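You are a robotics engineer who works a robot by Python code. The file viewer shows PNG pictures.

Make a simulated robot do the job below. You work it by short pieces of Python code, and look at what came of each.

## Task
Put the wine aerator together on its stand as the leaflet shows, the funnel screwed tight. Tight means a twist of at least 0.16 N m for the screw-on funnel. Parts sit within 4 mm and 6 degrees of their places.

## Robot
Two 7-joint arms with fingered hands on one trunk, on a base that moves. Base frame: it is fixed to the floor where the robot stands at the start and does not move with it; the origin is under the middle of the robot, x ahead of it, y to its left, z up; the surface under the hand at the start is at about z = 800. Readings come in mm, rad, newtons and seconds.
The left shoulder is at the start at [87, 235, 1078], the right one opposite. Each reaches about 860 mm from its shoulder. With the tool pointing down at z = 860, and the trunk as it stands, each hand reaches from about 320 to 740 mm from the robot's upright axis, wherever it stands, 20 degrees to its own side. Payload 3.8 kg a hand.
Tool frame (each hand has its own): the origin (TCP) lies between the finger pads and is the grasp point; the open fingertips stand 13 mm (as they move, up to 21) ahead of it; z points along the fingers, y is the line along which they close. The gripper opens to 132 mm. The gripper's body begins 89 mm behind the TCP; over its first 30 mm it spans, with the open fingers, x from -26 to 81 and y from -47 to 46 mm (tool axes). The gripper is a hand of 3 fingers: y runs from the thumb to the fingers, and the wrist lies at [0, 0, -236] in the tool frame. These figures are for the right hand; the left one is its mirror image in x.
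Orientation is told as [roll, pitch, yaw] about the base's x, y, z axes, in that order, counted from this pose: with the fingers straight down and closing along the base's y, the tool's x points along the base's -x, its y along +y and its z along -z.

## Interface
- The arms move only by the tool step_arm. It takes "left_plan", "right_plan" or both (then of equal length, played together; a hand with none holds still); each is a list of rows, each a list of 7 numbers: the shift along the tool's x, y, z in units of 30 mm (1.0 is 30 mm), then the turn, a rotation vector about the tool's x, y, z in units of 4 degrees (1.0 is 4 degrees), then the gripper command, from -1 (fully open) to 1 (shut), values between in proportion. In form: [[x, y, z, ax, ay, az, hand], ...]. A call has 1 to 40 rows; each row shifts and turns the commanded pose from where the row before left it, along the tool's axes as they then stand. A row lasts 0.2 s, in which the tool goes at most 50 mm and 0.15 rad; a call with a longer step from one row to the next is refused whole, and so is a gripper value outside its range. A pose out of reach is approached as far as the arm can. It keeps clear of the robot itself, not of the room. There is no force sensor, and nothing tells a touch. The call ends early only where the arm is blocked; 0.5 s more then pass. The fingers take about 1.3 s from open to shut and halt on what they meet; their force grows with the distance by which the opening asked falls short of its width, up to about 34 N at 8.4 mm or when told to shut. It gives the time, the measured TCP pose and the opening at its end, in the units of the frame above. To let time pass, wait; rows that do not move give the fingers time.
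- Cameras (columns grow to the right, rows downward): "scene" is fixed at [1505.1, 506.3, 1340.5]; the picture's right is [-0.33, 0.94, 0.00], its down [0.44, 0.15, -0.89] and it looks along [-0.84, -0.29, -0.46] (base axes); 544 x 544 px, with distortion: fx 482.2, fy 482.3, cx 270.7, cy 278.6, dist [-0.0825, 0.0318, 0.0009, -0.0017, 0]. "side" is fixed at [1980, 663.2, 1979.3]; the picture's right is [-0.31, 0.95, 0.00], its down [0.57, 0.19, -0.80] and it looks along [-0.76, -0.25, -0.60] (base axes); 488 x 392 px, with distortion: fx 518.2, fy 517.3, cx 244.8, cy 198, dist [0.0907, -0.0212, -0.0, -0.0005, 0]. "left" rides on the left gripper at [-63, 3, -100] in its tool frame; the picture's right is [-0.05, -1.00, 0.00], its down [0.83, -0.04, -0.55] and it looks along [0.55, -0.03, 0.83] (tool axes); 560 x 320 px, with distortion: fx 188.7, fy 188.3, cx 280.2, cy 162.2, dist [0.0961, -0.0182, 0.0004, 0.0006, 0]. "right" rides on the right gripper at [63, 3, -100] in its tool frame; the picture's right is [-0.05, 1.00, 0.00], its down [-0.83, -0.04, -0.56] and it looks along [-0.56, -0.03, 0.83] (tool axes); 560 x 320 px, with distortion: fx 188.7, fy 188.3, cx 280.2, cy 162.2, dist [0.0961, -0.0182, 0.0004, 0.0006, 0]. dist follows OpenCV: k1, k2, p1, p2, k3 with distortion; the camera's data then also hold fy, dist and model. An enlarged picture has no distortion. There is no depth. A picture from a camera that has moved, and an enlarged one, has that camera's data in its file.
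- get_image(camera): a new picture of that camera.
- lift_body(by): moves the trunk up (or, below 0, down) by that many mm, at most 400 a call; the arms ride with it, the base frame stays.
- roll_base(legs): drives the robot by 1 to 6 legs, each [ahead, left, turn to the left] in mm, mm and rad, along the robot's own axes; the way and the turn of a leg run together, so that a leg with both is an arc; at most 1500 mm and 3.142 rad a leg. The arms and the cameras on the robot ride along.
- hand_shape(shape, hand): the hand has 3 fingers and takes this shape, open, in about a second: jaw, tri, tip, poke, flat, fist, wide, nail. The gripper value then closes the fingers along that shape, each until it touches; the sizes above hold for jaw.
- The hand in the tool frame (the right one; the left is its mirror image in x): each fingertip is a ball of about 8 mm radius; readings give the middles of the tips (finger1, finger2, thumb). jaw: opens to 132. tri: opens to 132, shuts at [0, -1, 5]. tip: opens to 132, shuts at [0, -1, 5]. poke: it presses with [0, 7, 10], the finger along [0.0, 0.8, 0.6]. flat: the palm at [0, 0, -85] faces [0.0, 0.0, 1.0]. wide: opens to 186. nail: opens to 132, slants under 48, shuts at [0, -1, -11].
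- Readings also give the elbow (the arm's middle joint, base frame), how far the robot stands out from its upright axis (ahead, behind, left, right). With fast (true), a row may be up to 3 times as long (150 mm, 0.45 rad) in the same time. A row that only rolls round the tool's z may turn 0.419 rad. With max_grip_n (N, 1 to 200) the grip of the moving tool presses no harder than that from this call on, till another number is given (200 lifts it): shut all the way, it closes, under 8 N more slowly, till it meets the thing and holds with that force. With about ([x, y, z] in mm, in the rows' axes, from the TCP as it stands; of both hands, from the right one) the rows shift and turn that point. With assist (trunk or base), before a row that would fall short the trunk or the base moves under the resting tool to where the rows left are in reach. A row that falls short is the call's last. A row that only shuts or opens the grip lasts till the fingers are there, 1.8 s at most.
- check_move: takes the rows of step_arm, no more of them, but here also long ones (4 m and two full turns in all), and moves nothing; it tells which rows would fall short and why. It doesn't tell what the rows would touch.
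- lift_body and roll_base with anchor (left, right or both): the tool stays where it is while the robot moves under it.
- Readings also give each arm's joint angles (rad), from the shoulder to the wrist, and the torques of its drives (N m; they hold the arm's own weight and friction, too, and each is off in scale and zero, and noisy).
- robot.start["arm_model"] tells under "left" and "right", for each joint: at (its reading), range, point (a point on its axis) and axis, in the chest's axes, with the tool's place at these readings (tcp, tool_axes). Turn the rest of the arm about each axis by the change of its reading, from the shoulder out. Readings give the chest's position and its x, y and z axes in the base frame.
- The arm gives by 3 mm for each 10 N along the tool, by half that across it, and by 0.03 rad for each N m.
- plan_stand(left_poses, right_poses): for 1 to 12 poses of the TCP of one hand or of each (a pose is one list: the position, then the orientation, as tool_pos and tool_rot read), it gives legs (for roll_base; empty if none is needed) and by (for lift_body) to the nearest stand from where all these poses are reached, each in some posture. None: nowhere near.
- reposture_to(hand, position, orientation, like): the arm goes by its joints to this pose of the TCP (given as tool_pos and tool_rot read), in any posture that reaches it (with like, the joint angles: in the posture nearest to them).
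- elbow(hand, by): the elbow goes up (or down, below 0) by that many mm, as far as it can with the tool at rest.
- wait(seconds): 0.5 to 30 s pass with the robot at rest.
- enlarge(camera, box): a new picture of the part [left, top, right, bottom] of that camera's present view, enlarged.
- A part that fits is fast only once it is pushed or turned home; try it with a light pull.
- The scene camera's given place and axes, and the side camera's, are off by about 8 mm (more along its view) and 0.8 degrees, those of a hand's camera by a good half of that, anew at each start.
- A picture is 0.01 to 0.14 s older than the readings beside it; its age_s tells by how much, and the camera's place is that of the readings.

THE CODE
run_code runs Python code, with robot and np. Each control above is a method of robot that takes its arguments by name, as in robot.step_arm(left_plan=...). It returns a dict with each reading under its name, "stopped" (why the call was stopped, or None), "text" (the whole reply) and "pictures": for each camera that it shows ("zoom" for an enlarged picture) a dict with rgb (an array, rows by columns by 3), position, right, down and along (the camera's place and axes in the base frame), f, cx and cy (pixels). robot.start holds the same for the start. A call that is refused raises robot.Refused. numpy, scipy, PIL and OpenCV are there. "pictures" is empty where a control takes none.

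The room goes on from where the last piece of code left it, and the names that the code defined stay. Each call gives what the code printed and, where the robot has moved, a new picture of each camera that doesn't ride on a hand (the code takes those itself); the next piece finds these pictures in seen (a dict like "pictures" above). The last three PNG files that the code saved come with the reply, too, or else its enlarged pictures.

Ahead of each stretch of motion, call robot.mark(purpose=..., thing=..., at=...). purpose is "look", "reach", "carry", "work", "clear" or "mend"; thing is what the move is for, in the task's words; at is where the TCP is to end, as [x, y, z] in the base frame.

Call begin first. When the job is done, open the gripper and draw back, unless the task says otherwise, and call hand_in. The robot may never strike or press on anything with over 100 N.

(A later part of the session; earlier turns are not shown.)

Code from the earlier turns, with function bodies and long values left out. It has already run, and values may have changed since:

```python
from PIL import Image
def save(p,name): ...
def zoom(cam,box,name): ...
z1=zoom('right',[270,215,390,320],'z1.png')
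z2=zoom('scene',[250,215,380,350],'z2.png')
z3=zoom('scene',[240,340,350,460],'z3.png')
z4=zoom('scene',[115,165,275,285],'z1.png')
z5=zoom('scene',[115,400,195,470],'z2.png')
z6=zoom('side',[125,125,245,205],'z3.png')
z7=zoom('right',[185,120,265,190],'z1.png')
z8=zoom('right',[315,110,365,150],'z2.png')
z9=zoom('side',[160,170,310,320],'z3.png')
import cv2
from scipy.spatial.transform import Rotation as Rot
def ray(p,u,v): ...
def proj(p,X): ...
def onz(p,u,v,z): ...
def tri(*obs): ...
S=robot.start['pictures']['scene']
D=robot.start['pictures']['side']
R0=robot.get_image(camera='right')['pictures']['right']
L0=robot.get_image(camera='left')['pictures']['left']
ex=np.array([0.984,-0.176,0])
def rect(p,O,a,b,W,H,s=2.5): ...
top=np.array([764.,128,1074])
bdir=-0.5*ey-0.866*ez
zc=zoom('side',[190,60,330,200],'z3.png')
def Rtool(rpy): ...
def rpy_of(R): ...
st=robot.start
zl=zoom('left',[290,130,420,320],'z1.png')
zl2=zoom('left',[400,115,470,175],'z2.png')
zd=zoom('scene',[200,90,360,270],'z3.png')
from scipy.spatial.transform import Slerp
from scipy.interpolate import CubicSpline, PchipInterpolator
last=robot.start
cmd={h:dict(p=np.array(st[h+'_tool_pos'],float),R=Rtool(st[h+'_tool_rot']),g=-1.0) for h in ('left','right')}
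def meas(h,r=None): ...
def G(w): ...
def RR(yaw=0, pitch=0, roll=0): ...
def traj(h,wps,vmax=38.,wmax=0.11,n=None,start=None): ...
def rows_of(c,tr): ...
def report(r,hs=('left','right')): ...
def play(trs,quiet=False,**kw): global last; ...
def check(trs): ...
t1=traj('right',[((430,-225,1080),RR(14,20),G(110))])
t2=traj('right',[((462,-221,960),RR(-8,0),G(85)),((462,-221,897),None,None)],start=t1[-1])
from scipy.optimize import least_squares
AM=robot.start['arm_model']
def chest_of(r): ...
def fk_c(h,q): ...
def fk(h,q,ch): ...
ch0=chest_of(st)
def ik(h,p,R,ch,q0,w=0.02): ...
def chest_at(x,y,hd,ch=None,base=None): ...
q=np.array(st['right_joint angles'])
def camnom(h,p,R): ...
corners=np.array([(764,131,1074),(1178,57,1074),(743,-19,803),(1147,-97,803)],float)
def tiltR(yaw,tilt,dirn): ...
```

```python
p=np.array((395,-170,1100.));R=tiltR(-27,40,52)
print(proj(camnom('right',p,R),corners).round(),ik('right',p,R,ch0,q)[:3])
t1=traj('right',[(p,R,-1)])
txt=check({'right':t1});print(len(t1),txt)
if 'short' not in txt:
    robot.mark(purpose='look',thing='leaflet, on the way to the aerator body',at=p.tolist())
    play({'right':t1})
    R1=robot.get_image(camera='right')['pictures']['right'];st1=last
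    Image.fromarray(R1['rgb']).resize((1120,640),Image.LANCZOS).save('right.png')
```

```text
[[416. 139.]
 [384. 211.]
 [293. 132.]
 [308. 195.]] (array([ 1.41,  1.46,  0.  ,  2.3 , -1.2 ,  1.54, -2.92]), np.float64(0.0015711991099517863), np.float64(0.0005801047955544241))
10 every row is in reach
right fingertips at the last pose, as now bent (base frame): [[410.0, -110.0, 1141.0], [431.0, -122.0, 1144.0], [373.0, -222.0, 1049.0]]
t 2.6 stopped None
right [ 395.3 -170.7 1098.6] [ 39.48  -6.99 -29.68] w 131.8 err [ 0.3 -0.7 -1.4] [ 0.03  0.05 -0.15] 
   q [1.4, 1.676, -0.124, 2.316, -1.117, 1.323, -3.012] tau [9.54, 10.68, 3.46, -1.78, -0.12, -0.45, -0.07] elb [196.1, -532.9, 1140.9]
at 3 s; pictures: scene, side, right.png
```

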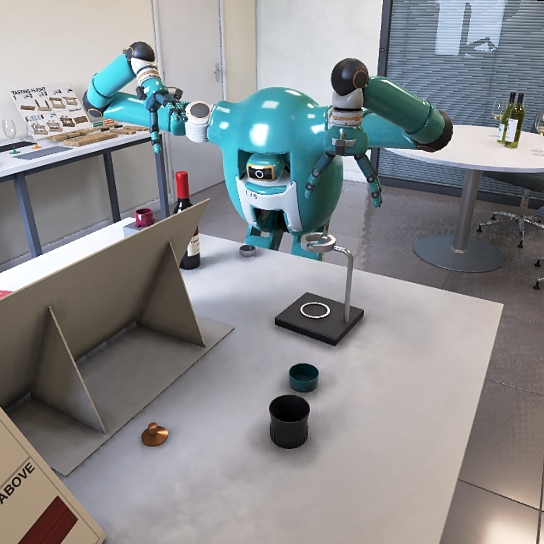

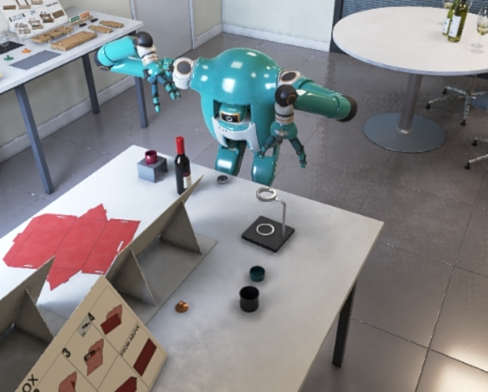

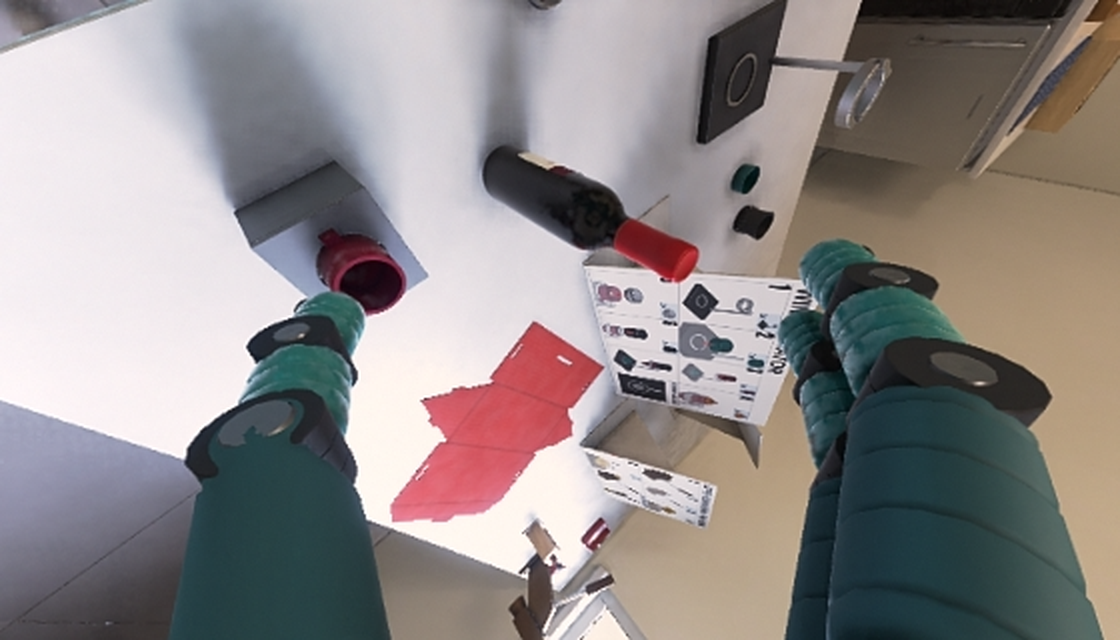

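```python
def zq(cam,box):
    return robot.enlarge(camera=cam,box=[float(b) for b in box])['pictures']['zoom']
tiles=[zq('right',b) for b in ([288,125,368,170],[340,125,420,170],[288,165,368,212],[330,168,410,215])]
print([t['f'] for t in tiles])
o=top-ex*20-bdir*20
def mosaic(tiles,o,a,b,W,H,s):
    im=rect(R1,o,a,b,W,H,s)
    for p in tiles:
        i=rect(p,o,a,b,W,H,s)
        w=rect({**p,'rgb':np.full_like(p['rgb'],255)},o,a,b,W,H,s)
        m=cv2.erode((w[...,0]>250).astype(np.uint8),np.ones((7,7)))>0; im[m]=i[m]
    return im
Image.fromarray(mosaic(tiles,o,ex,bdir,480,360,3)).save('z1.png')
za=zq('right',[330,183,385,213]);Image.fromarray(za['rgb']).rotate(90,expand=True).resize((636,1120),Image.LANCZOS).save('z2.png')
za=zq('right',[292,135,347,178]);Image.fromarray(za['rgb']).rotate(90,expand=True).resize((636,1120),Image.LANCZOS).save('z3.png')
```

```text
[1336.3, 1347.9, 1281.2, 1287.5]
at 3 s; pictures: z1.png, z2.png, z3.png
```

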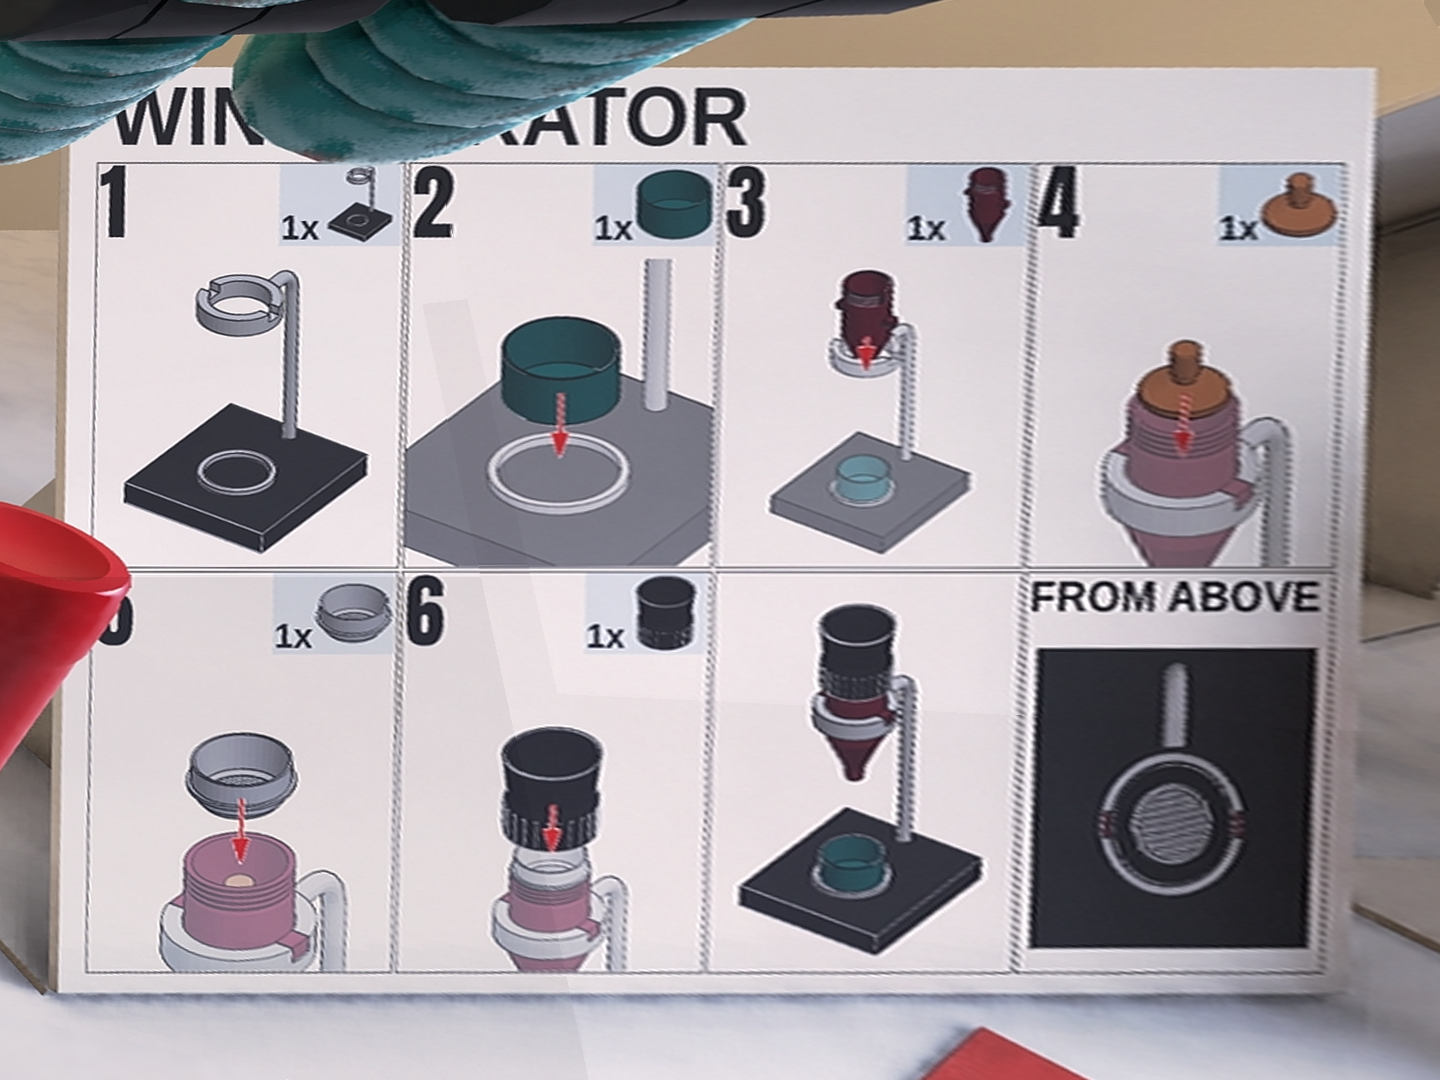

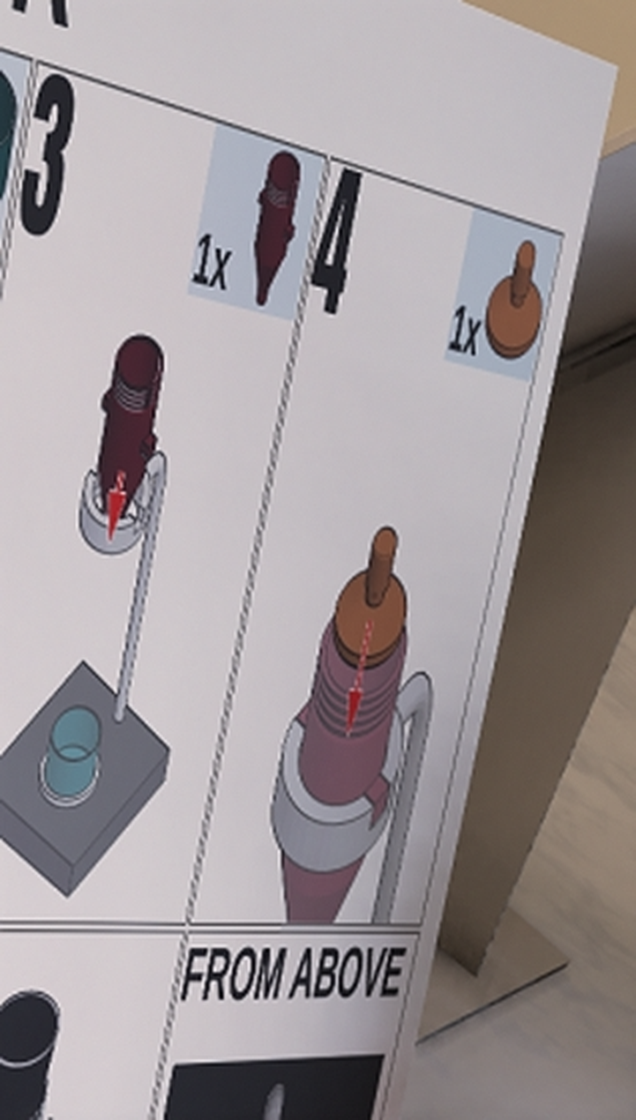

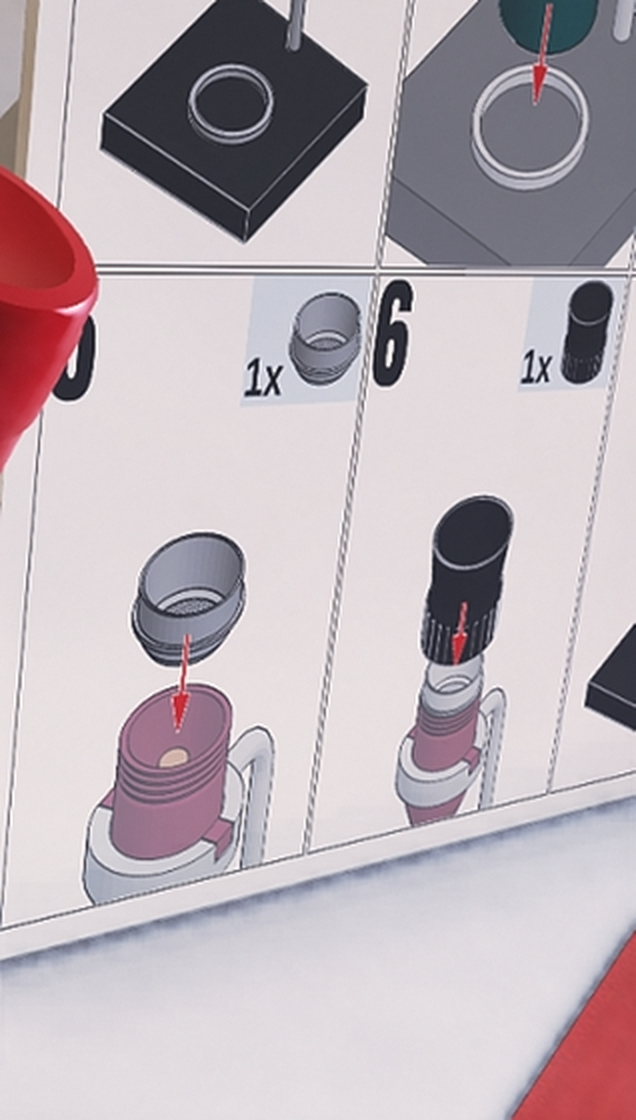

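```python
from PIL import ImageDraw
def zat(cam,ref,X,half):
    # enlargement round the 3D point X; half in mm
    uv=proj(ref,X)[0]
    e=max(np.abs(proj(ref,np.array(X)+half*np.array(ref[k]))[0]-uv).max() for k in ('right','down'))
    H,W=ref['rgb'].shape[:2];ew=e*W/H
    b=[max(0,uv[0]-ew),max(0,uv[1]-e),min(W,uv[0]+ew),min(H,uv[1]+e)]
    p=zq(cam,b);p['cam']=cam
    if cam in('left','right'): p['tool']=meas(cam)
    return p
def sheet(ps,name,s=1.0,cols=2,grid=False):
    ims=[]
    for p in ps:
        im=p if isinstance(p,Image.Image) else Image.fromarray(p['rgb']).resize((int(p['rgb'].shape[1]*s),int(p['rgb'].shape[0]*s)),Image.LANCZOS)
        ims.append(im)
    w=max(i.width for i in ims);h=max(i.height for i in ims)
    out=Image.new('RGB',(w*min(cols,len(ims)),h*((len(ims)+cols-1)//cols)))
    for k,i in enumerate(ims): out.paste(i,((k%cols)*w,(k//cols)*h))
    out.save(name)
V={}
def zbox(cam,box):
    p=zq(cam,box);p['cam']=cam
    if cam in('left','right'): p['tool']=meas(cam)
    return p
V['r1_ring']=zbox('right',[400,22,460,68])
V['r1_base']=zbox('right',[330,5,410,72])
V['r1_cup']=zbox('right',[345,78,405,122])
V['r1_body']=zbox('right',[140,108,220,162])
V['r1_bottle']=zbox('right',[310,110,366,146])
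V['r1_cradle']=zbox('right',[105,75,230,162])
sheet([V[k] for k in ('r1_ring','r1_base','r1_cup','r1_body','r1_bottle','r1_cradle')],'z1.png')
for k in ('r1_ring','r1_base','r1_cup','r1_body'):print(k,V[k]['f'])
```

```text
r1_ring 1364.4
r1_base 949.1
r1_cup 1383.9
r1_body 1128.4
at 3 s; pictures: z1.png
```

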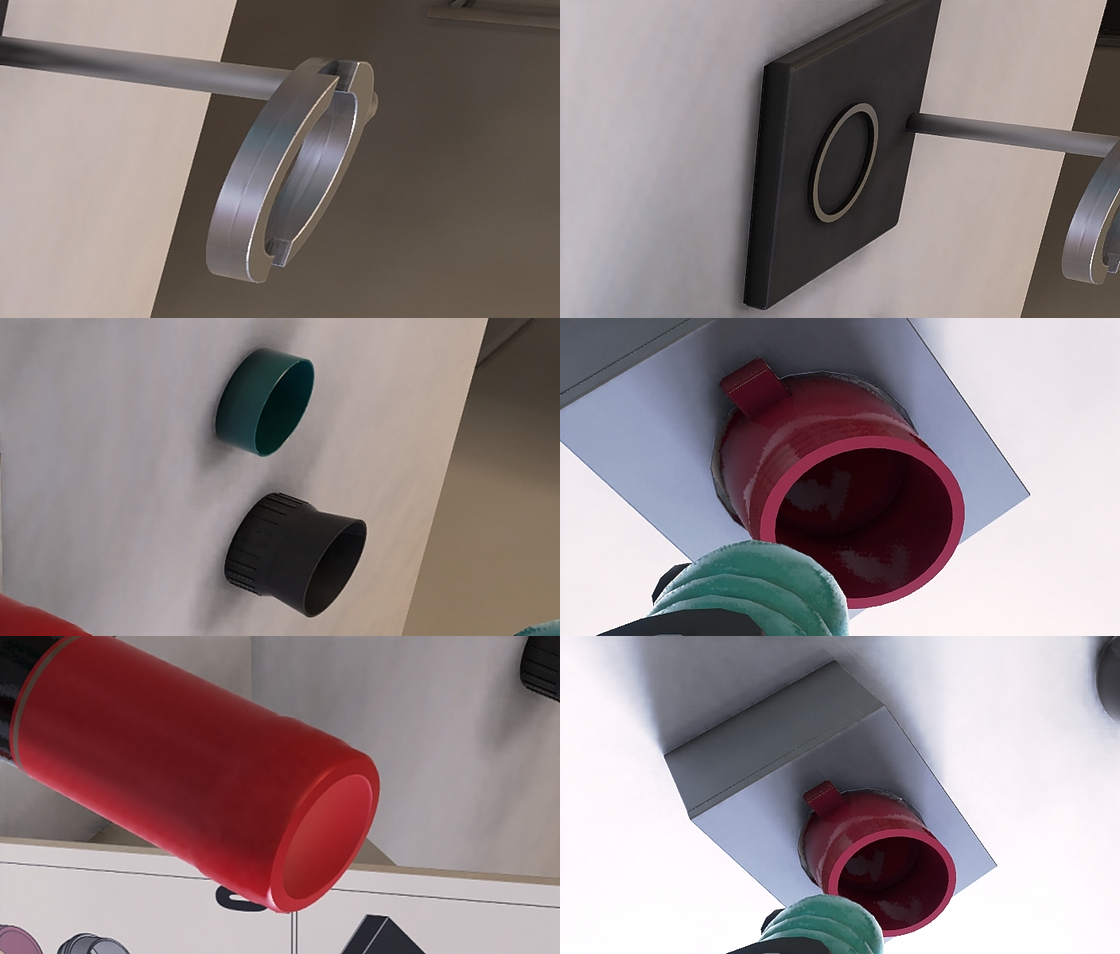

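```python
from scipy.ndimage import map_coordinates, gaussian_filter
for k,p,c in (('r0_bottle',z1,'right'),('s_stand',z2,'scene'),('s_cup',z3,'scene'),('s_body',z4,'scene'),('s_diff',z5,'scene'),('d_body',z6,'side'),('r0_body',z7,'right'),('r0_sieve',z8,'right'),('d_stand',z9,'side'),('l0_sieve',zl2,'left'),('R0',R0,'right'),('L0',L0,'left'),('S',S,'scene'),('D',D,'side')):
    p['cam']=c
    if c in('left','right'): p['tool']=meas(c,st)
    V[k]=p
R1['cam']='right';R1['tool']=meas('right');V['R1']=R1
PR={};PRI={}   # values, priors (mean, sigma)
def par(name,val,sig=None):
    PR[name]=np.atleast_1d(np.array(val,float)).copy()
    if sig is not None: PRI[name]=(PR[name].copy(),np.broadcast_to(np.array(sig,float),PR[name].shape).copy())
    elif name in PRI: del PRI[name]
for c,s in (('scene',1),('side',1),('left',.6),('right',.6)):
    par('cam_'+c,np.zeros(6),[6*s]*3+[0.6*s]*3)
def posekey(v): return 'pose_%s_%d_%d_%d'%(v['cam'],*np.round(v['tool'][0]))
def rv(a): return cv2.Rodrigues(np.radians(np.array(a,float)))[0]
def toolc(v,P):
    T,R=v['tool'];k=posekey(v)
    if k in P: return T+P[k][:3],rv(P[k][3:])@R
    return T,R
def corr(v,P=None):
    P=P or PR;c=P['cam_'+v['cam']];o=dict(v)
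    A=np.array([v['right'],v['down'],v['along']]).T;pos=np.array(v['position'])
    if v['cam'] in('left','right'):
        T,R=v['tool'];T2,R2=toolc(v,P)
        pos=T2+R2@(R.T@(pos-T)+c[:3]);A=R2@rv(c[3:])@R.T@A
    else:
        pos=pos+c[:3];A=rv(c[3:])@A
    o['position']=pos;o['right'],o['down'],o['along']=A.T
    return o
OBS={}   # name -> (view, fn(P,cv)->residuals)
def addpose(vn):
    v=V[vn]
    if v['cam'] in('left','right') and posekey(v) not in PR: par(posekey(v),np.zeros(6),[.5]*3+[.06]*3)
def obs_pt(name,vn,fn,uv,sig=1.5):
    addpose(vn);uv=np.array(uv,float)
    f=(lambda P:P[fn]) if isinstance(fn,str) else fn
    OBS[name+'@'+vn]=(vn,lambda P,c:(proj(c,f(P))[0]-uv)/sig)
def solve(free=None,only=None,verbose=True,loss='soft_l1'):
    obs={k:o for k,o in OBS.items() if only is None or only(k)}
    keys=[k for k in PR if free is None or free(k)]
    idx=np.cumsum([0]+[len(PR[k]) for k in keys])
    class Rec(dict):
        def __getitem__(s,k): s.used.add(k);return dict.__getitem__(s,k)
    def unpack(x):
        P=dict(PR)
        for i,k in enumerate(keys):P[k]=x[idx[i]:idx[i+1]]
        return P
    blocks=[];dep=[]
    for k,(vn,fn) in obs.items():
        b=(lambda P,vn=vn,fn=fn:np.ravel(fn(P,corr(V[vn],P) if vn else None)))
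        r=Rec(PR);r.used=set();b(r)
        if r.used&set(keys): blocks.append((k,b));dep.append(r.used)
    for k in keys:
        if k in PRI: blocks.append(('prior '+k,lambda P,k=k:(P[k]-PRI[k][0])/PRI[k][1]));dep.append({k})
    def res(x):
        P=unpack(x);return np.concatenate([b(P) for _,b in blocks])
    x0=np.concatenate([PR[k] for k in keys])
    off=np.cumsum([0]+[len(b(PR)) for _,b in blocks])
    def jac(x):
        P=unpack(x);J=np.zeros((off[-1],len(x)));r0=[b(P) for _,b in blocks]
        for i,k in enumerate(keys):
            bs=[j for j,d in enumerate(dep) if k in d]
            for m in range(len(PR[k])):
                P2=dict(P);v=P[k].copy();v[m]+=1e-3;P2[k]=v
                for j in bs: J[off[j]:off[j+1],idx[i]+m]=(blocks[j][1](P2)-r0[j])/1e-3
        return J
    s=least_squares(res,x0,jac=jac,loss=loss,f_scale=2.0,max_nfev=25,xtol=1e-6,ftol=1e-5)
    PR.update(unpack(s.x))
    C=np.linalg.pinv(s.jac.T@s.jac);sd=np.sqrt(np.diag(C));global SD
    SD={k:sd[idx[i]:idx[i+1]] for i,k in enumerate(keys)}
    if verbose:
        for k in keys:
            if not k.startswith('pose') or verbose>1: print(k,PR[k],'+-',SD[k])
        bad=[(k,round(float(np.sqrt(np.sum(b(PR)**2)/min(len(b(PR)),5))),1)) for k,b in blocks]
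        print('cost',round(s.cost,1),[b for b in bad if b[1]>1.5])
clicks={
'ringc':((685,312,988),[('s_stand',284,99),('d_stand',325,59),('r1_ring',310,172)]),
'bringc':((685,312,820),[('s_stand',270,381),('d_stand',323,155),('r1_base',285,162)]),
'cupc':((873,342,823),[('s_cup',309,145),('d_stand',302,264),('r1_cup',285,89)]),
'func':((977,349,850),[('s_cup',246,307),('d_stand',281,321),('r1_cup',336,250)]),
'bodyc':((462,-221,905),[('s_body',100,227),('d_body',104,146),('r0_body',220,237),('r1_body',302,204)]),
'botc':((534,-56,1042),[('s_body',228,97),('d_body',222,86),('r0_bottle',177,124),('r1_bottle',326,207)]),
'sievec':((424,60,821),[('s_body',451,351),('d_body',395,248),('r0_sieve',295,172),('l0_sieve',270,178)]),
'cr1':((420,-260,870),[('r0_body',152,106),('r1_cradle',131,182)]),
'cr2':((420,-180,870),[('r0_body',327,126),('r1_cradle',325,70),('d_body',168,168)]),
'cr3':((500,-180,870),[('r0_body',324,273),('r1_cradle',436,229),('d_body',115,210)]),
'cr4':((420,-260,800),[('r0_body',200,45),('r1_cradle',105,120)]),
'cr5':((420,-180,800),[('r0_body',350,64),('r1_cradle',275,24),('d_body',173,226)]),
}
for n,(x0,ob) in clicks.items():
    par('k_'+n,x0)
    for vn,u,v in ob: obs_pt('k_'+n,vn,'k_'+n,(u,v),2.0)
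solve()
```

```text
cam_scene [-6.32 -7.01  1.54  0.29 -0.1   0.22] +- [4.73 4.29 4.79 0.3  0.28 0.21]
cam_side [4.9  0.35 1.2  0.11 0.26 0.21] +- [5.81 5.22 5.61 0.28 0.22 0.21]
cam_left [ 2.43  2.98  1.27 -0.21  0.09  0.19] +- [3.14 3.25 3.26 0.33 0.34 0.35]
cam_right [ 0.74 -3.06  4.43  0.2   0.05 -0.31] +- [2.58 2.34 2.37 0.26 0.27 0.24]
k_ringc [669.66 303.65 982.56] +- [3.37 2.43 2.89]
k_bringc [669.51 304.1  825.68] +- [3.45 2.44 3.05]
k_cupc [875.76 339.65 828.86] +- [3.81 2.69 3.27]
k_func [993.58 351.3  855.12] +- [4.18 2.94 3.73]
k_bodyc [ 460.16 -226.31  903.56] +- [2.74 1.68 2.54]
k_botc [ 531.51  -62.22 1041.1 ] +- [3.02 1.92 2.17]
k_sievec [419.76  53.73 821.67] +- [2.54 1.87 2.76]
k_cr1 [ 409.2  -255.15  870.89] +- [3.27 2.3  4.97]
k_cr2 [ 425.39 -178.56  867.33] +- [2.73 1.74 2.98]
k_cr3 [ 510.79 -194.32  869.53] +- [2.99 1.72 2.8 ]
k_cr4 [ 410.75 -255.61  801.48] +- [3.45 2.43 6.27]
k_cr5 [ 425.32 -178.64  800.28] +- [2.77 1.84 3.24]
cost 11.8 [('k_func@r1_cup', 1.8)]
at 3 s; pictures: none, as the robot has not moved
```

```python
c=corr(V['s_stand']);a=onz(c,249,118,982.5);b=onz(c,307,81,982.5);print('notch axis',a,b,np.degrees(np.arctan2(*(a-b)[[1,0]])))
c=corr(V['r1_body']);a=onz(c,186,58,878);print('lug',a,np.degrees(np.arctan2(*(PR['k_bodyc']-a)[[1,0]])))
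c=corr(V['r0_body']);a=onz(c,237,147,878);print('lug',a,np.degrees(np.arctan2(*(PR['k_bodyc']-a)[[1,0]])))
# hand pictures for the fit of the fixed cameras
def hand_views(tag,hands=('left','right')):
    out=[]
    for h in hands:
        T,R=meas(h)
        for cam,ref,k in (('scene',S,'s'),('side',D,'d')):
            V[f'{k}{tag}_{h}']=p=zat(cam,ref,T+R@np.array([0,0,-125.]),170);p['hand']=(T,R,np.array(last[h+'_fingertips']));out.append(p)
    return out
hv=hand_views('1')
p=np.array((460,-226,965.));R=RR(-100)
t1=traj('right',[((450,-218,1020),tiltR(-80,10,52),G(95)),(p,R,G(78))])
txt=check({'right':t1});print(len(t1),txt)
if 'short' not in txt:
    robot.mark(purpose='reach',thing='aerator body',at=[460,-226,903])
    play({'right':t1})
    print(last['right_fingertips'])
    R2=robot.get_image(camera='right')['pictures']['right'];R2['cam']='right';R2['tool']=meas('right');V['R2']=R2
    Image.fromarray(R2['rgb']).resize((1120,640),Image.LANCZOS).save('right.png')
    sheet(hv,'z1.png')
```

```text
notch axis [697.3 293.9 982.5] [644.37 308.43 982.5 ] -15.347313870875979
lug [ 428.07 -219.11  878.  ] -12.651419902363454
lug [ 428.8  -218.36  878.  ] -14.224511028909326
16 every row is in reach
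right fingertips at the last pose, as now bent (base frame): [[535.0, -228.0, 959.0], [531.0, -252.0, 959.0], [386.0, -214.0, 960.0]]
t 6.3 stopped None
right [ 459.9 -227.4  963.7] [   0.      0.   -100.38] w 78.1 err [-0.1 -1.4 -1.3] [-0.   -0.   -0.38] 
   q [1.787, 1.325, -0.89, 1.969, -1.353, 1.824, -1.855] tau [16.11, 8.03, 4.71, -0.23, -0.15, -0.07, -0.01] elb [307.9, -470.1, 1120.7]
[[12.1, 46.6, 5.9], [-12.7, 47.5, 5.8], [0.6, -47.6, 3.9]]
at 6 s; pictures: scene, side, right.png, z1.png
```

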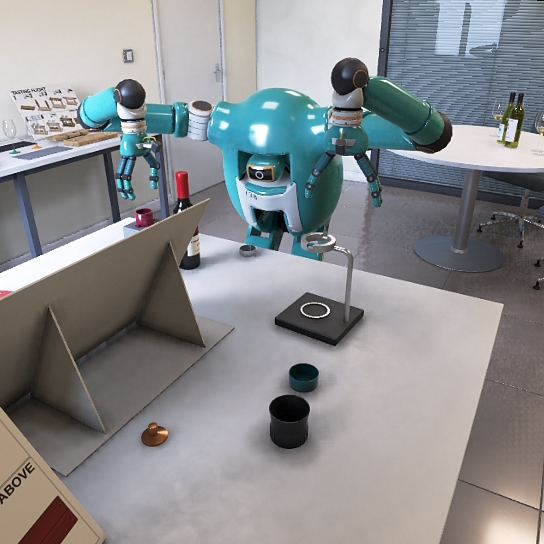

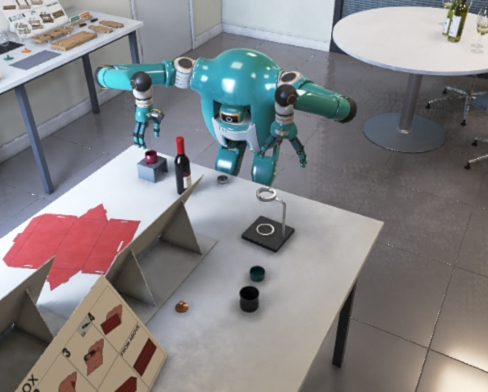

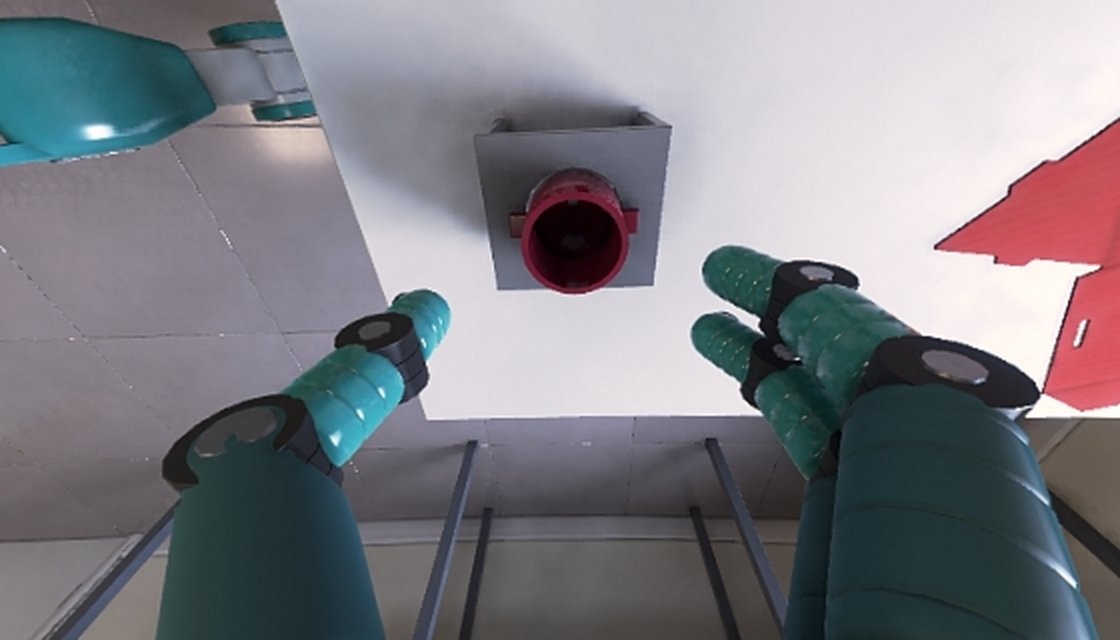

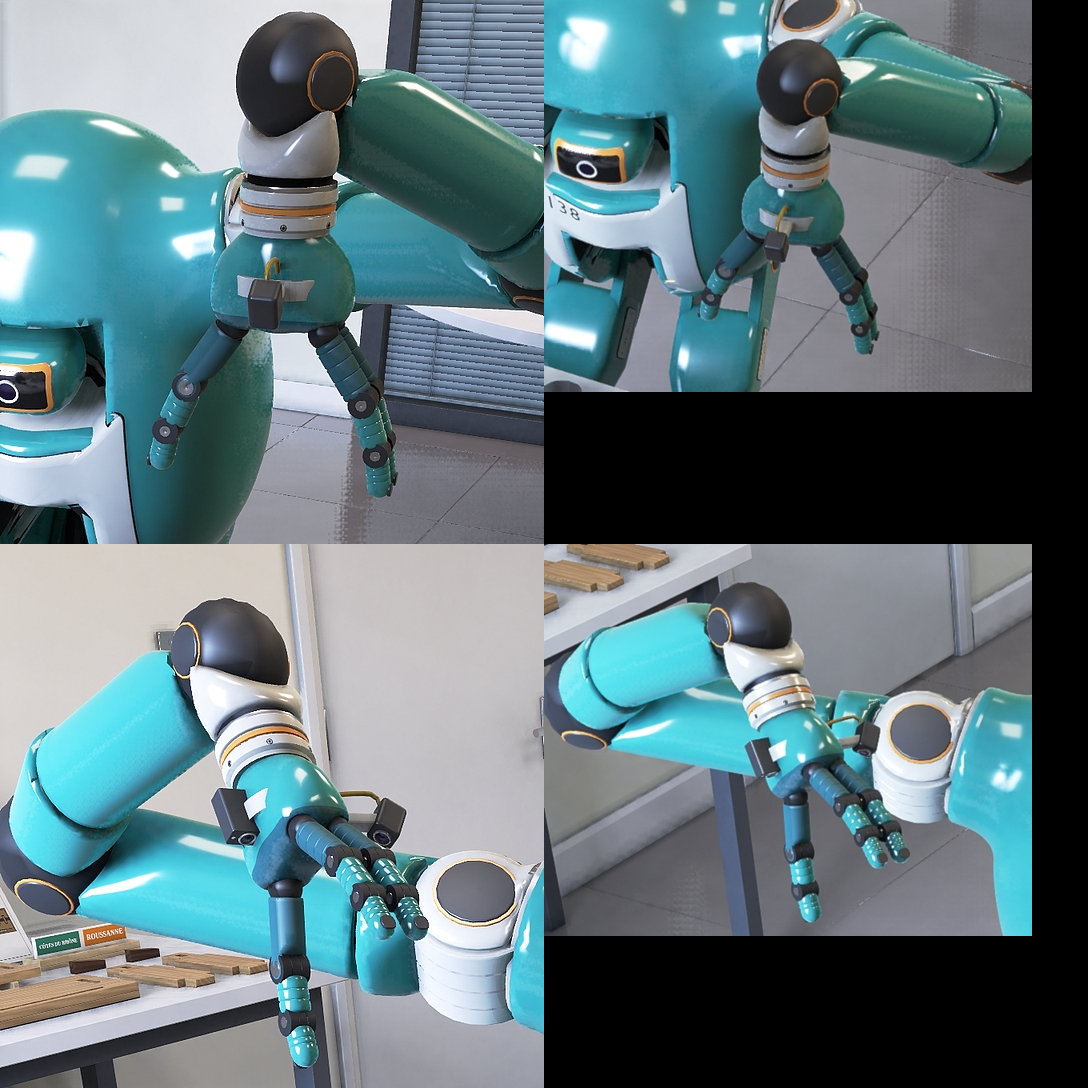

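```python
V['r2_body']=zat('right',R2,PR['k_bodyc']-[0,0,10],42)
V['r2_cradle']=zbox('right',[220,40,350,155])
V['s2_body']=zat('scene',corr(S),PR['k_bodyc']-[0,0,-20],110)
V['d2_body']=zat('side',corr(D),PR['k_bodyc']-[0,0,0],130)
hv2=hand_views('2',('right',))
V['s_ring']=zat('scene',corr(S),PR['k_ringc'],75)
V['d_ring']=zat('side',corr(D),PR['k_ringc']-[0,0,60],130)
V['s_bring']=zat('scene',corr(S),PR['k_bringc'],100)
V['s_cup2']=zat('scene',corr(S),PR['k_cupc']-[0,0,10],70)
V['s_fun']=zat('scene',corr(S),PR['k_func']-[0,0,25],65)
V['s_sieve']=zat('scene',corr(S),PR['k_sievec'],100)
V['d_cup']=zat('side',corr(D),(PR['k_cupc']+PR['k_func'])/2,110)
sheet([V['r2_body'],V['r2_cradle']],'z1.png',s=2,cols=1)
sheet([V[k] for k in('s2_body','d2_body','s2_right','d2_right')],'z2.png')
sheet([V[k] for k in('s_ring','s_bring','s_cup2','s_fun','s_sieve','d_ring')],'z3.png',cols=3)
```

```text
at 6 s; pictures: z1.png, z2.png, z3.png
```

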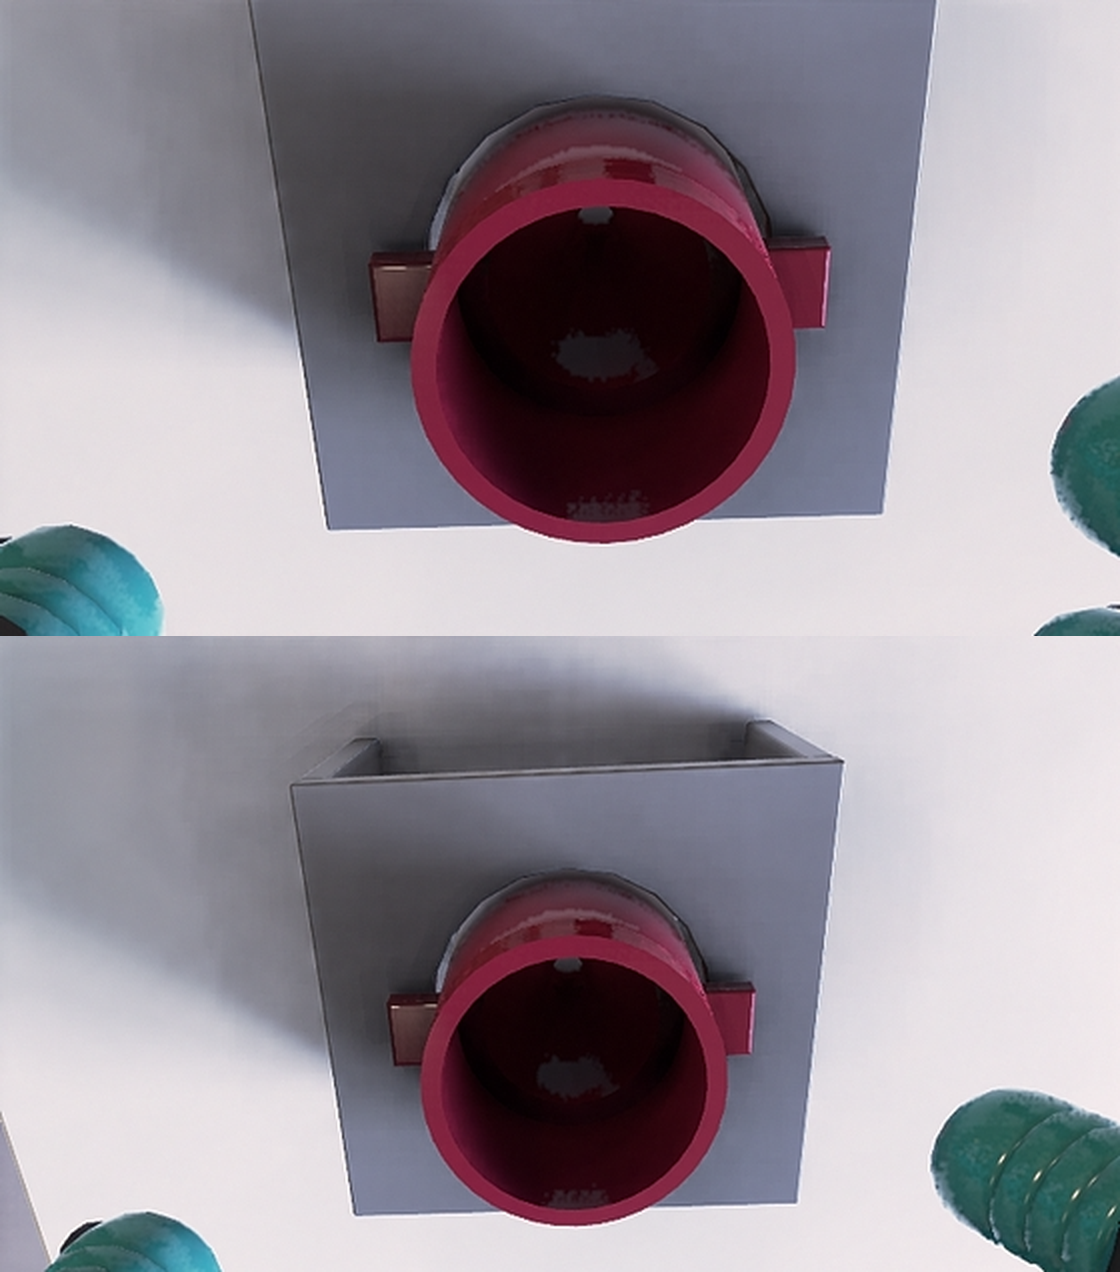

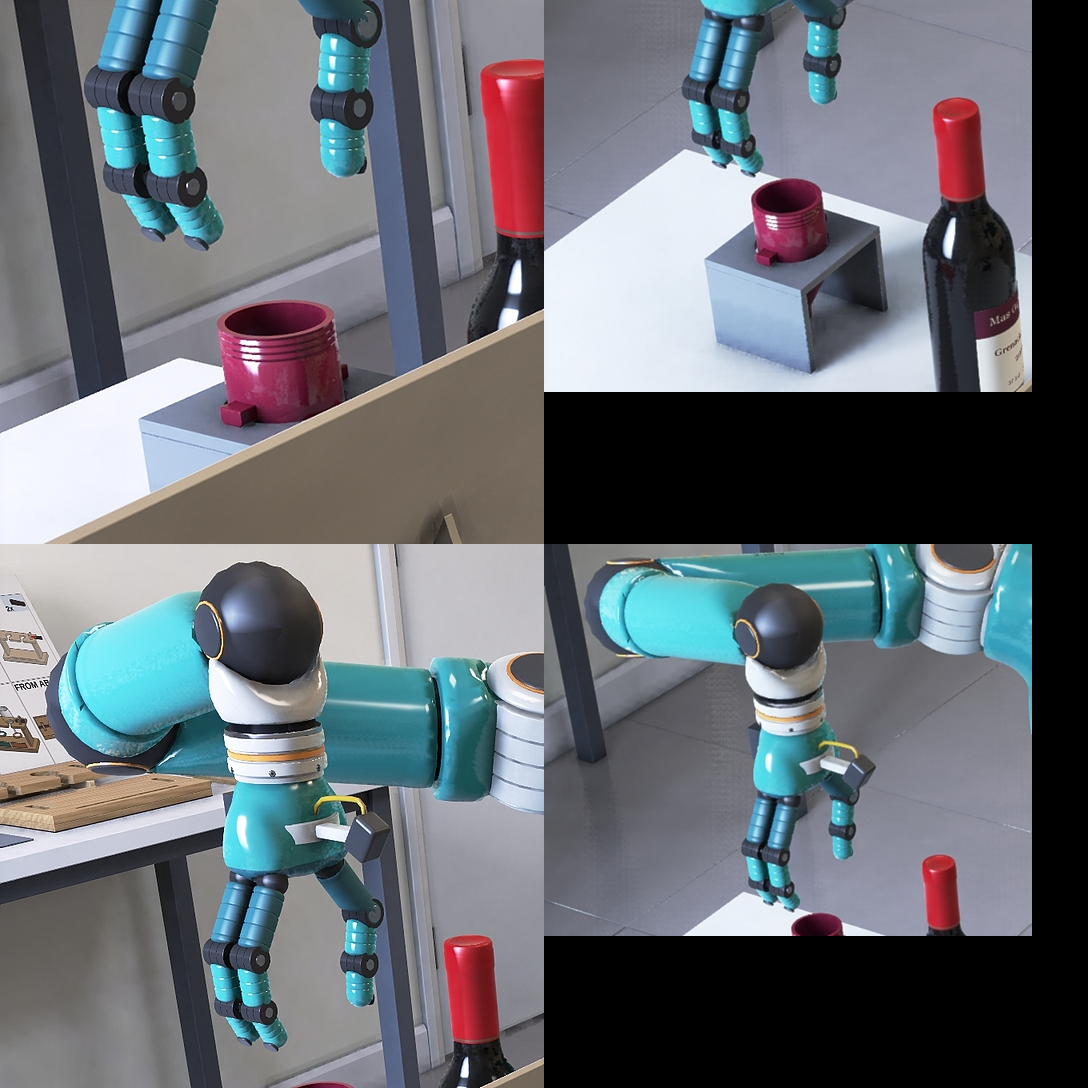

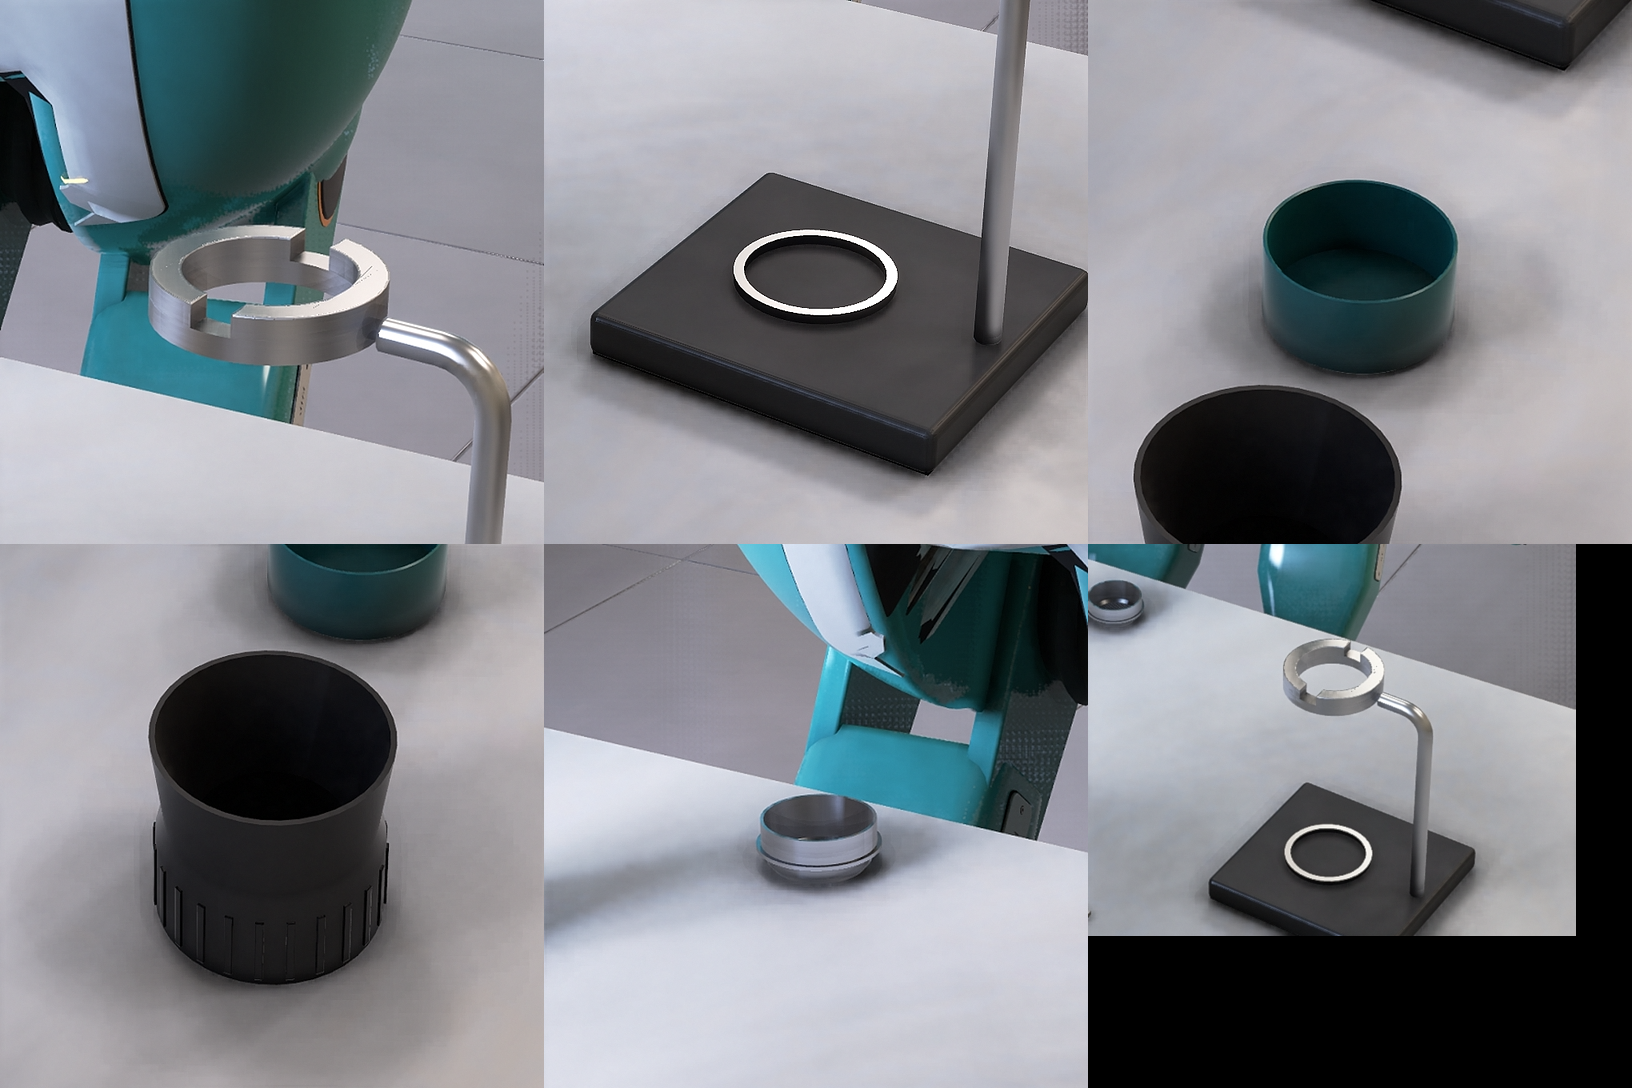

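```python
def cpts(c,r,n=None,th=None):
    th=np.linspace(0,2*np.pi,120,endpoint=False) if th is None else th
    if n is None: a,b=np.array([1.,0,0]),np.array([0,1.,0])
    else:
        n=np.array(n)/np.linalg.norm(n);a=np.cross([0,1.,0] if abs(n[1])<.9 else [1.,0,0],n);a/=np.linalg.norm(a);b=np.cross(n,a)
    return np.array(c)+float(np.ravel(r)[0])*(np.outer(np.cos(th),a)+np.outer(np.sin(th),b))
def normals(q):
    t=np.roll(q,-1,0)-np.roll(q,1,0);t/=np.linalg.norm(t,axis=1)[:,None]+1e-9
    n=np.c_[t[:,1],-t[:,0]]
    return n*np.sign(np.sum(n*(q-q.mean(0))))
def grads(v,s=0.8):
    if 'gr' not in v:
        im=np.sqrt(v['rgb'].astype(float)+4)*16
        v['gr']=(gaussian_filter(im,(s,s,0),order=(0,1,0)),gaussian_filter(im,(s,s,0),order=(1,0,0)))
    return v['gr']
def gmag(v,q,n):
    gx,gy=grads(v);sh=q.shape[:-1];qq=q.reshape(-1,2);nn=np.broadcast_to(n,q.shape).reshape(-1,2);o=0
    for k in range(3):
        o=o+(map_coordinates(gx[...,k],qq.T[::-1],order=1)*nn[:,0]+map_coordinates(gy[...,k],qq.T[::-1],order=1)*nn[:,1])**2
    return np.sqrt(o).reshape(sh)
def arcmask(c,X,arcs):
    if arcs is None: return np.ones(len(X),bool)
    cen=X.mean(0);d=np.array(c['position'])-cen
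    a=(np.degrees(np.arctan2((X-cen)[:,1],(X-cen)[:,0])-np.arctan2(d[1],d[0])))%360
    m=np.zeros(len(X),bool)
    for lo,hi in arcs: m|=((a-lo)%360<=hi-lo)
    return m
def polyres(q,E):
    i=np.argmin(((E[:,None]-q[None])**2).sum(2),1);n=normals(q)
    # parabola through three neighbours
    t=np.c_[-n[i,1],n[i,0]];a=q[i-1]-q[i];b=q[(i+1)%len(q)]-q[i];e=E-q[i]
    k=((a*n[i]).sum(1)+(b*n[i]).sum(1))/((a*t).sum(1)**2+(b*t).sum(1)**2+1e-9)
    return (e*n[i]).sum(1)-k*(e*t).sum(1)**2
EDG={}
def fitedges(vn,circs,search=6,scales=(1,),win=1.6,sig=0.6,off=(0,0),thr=3,ok=None,keff=6):
    # circs: name -> (fn(P)->3D points, arcs); arcs in degrees, 0 = side nearest to the camera, ccw from above
    addpose(vn);v=V[vn];c=corr(v);H,W=v['rgb'].shape[:2]
    Q=[];N=[];names=[]
    for nm,(fn,arcs) in circs.items():
        X=fn(PR) if fn.__code__.co_argcount==1 else fn(PR,c);q=proj(c,X)+off;n=normals(q);m=arcmask(c,X,arcs)&(q[:,0]>3)&(q[:,0]<W-4)&(q[:,1]>3)&(q[:,1]<H-4)
        if ok is not None: m&=ok(q)
        Q.append(q[m]);N.append(n[m]);names.append(nm)
    qa=np.vstack(Q);na=np.vstack(N);cen=qa.mean(0);best=(-1,)
    g=np.arange(-search,search+.1,1.0);dd=np.array([(a,b) for a in g for b in g])
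    for s in scales:
        sc=np.sqrt(gmag(v,(cen+(qa-cen)*s)[None]+dd[:,None],na)).mean(1);i=sc.argmax()
        if sc[i]>best[0]: best=(sc[i],s,dd[i])
    for nm,q,n in zip(names,Q,N):
        q=cen+(q-cen)*best[1]+best[2];ts=np.arange(-win,win+.01,.2)
        g=gmag(v,q[:,None]+ts[None,:,None]*n[:,None],n[:,None]);i=g.argmax(1)
        m=(i>0)&(i<len(ts)-1)&(g.max(1)>thr);E=(q+ts[i][:,None]*n)[m]
        if len(E)<5: OBS.pop(nm+'@'+vn,None);EDG.pop((vn,nm),None);continue
        fn=circs[nm][0];w=np.sqrt(min(1,keff/len(E)))/sig
        OBS[nm+'@'+vn]=(vn,lambda P,c,fn=fn,E=E,w=w:polyres(proj(c,fn(P) if fn.__code__.co_argcount==1 else fn(P,c)),E)*w)
        EDG[(vn,nm)]=(E,fn)
    return best[1:]
def overlay(vn,s=2,extra=(),crop=True,size=None,gamma=1):
    v=V[vn];c=corr(v);rgb=(255*(v['rgb']/255.)**gamma).astype(np.uint8);Q=[];Es=[]
    for (n,nm),(E,fn) in EDG.items():
        if n==vn: Q.append(proj(c,fn(PR) if fn.__code__.co_argcount==1 else fn(PR,c)));Es.append(E)
    Q+= [proj(c,X) for X in extra]
    box=(0,0,rgb.shape[1],rgb.shape[0])
    if crop and Q:
        a=np.vstack(Q);cen=(a.min(0)+a.max(0))/2;e=(a.max(0)-a.min(0)).max()/2*1.15+6
        box=tuple(int(x) for x in (*(cen-e),*(cen-e+2*e)));s=(size or 400)/(box[2]-box[0])
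    im=Image.fromarray(rgb).crop(box);im=im.resize((int(im.width*s),int(im.height*s)),Image.BICUBIC);d=ImageDraw.Draw(im)
    f=lambda q:(q-np.array(box[:2])+.5)*s-.5
    for q in Q:
        for x,y in f(q): d.point((x,y),fill=(0,255,0));d.point((x+1,y),fill=(0,255,0))
    for E in Es:
        for x,y in f(E): d.ellipse((x-.8,y-.8,x+.8,y+.8),fill=(255,255,0))
    d.text((3,3),vn,fill=(255,0,0));return im
def rad(vn,X,px):
    c=corr(V[vn]);return px*np.dot(X-c['position'],c['along'])/c['f']
for vn,k,px in (('r2_body','k_bodyc',(96,83)),('s_ring','k_ringc',(120,89)),('s_bring','k_bringc',(82,72)),('s_cup2','k_cupc',(98,93)),('s_fun','k_func',(124,118)),('s_sieve','k_sievec',(58,55,63))):
    print(k,rad(vn,PR[k],np.array(px)))
for vn,(u,v) in {'s1_left':(297,72),'d1_left':(255,81),'s1_right':(230,113),'d1_right':(205,78),'s2_right':(260,80),'d2_right':(234,82)}.items():
    T,R,_=V[vn]['hand'];X=T+R@np.array([0,0,-236.]);print(vn,proj(corr(V[vn]),X)-(u,v),rad(vn,X,61))
```

```text
k_bodyc [23.53 20.34]
k_ringc [33.27 24.68]
k_bringc [30.23 26.54]
k_cupc [25.22 23.93]
k_func [29.55 28.12]
k_sievec [21.39 20.29 23.24]
s1_left [[-1.5  17.24]] 36.58238771961512
d1_left [[-0.33  4.13]] 51.1687110798598
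s1_right [[3.95 7.44]] 39.65451401437795
d1_right [[0.45 3.07]] 53.24696727442579
s2_right [[2.64 6.14]] 37.094946087286864
d2_right [[1.06 0.18]] 51.5463039421136
at 6 s; pictures: none, as the robot has not moved
```

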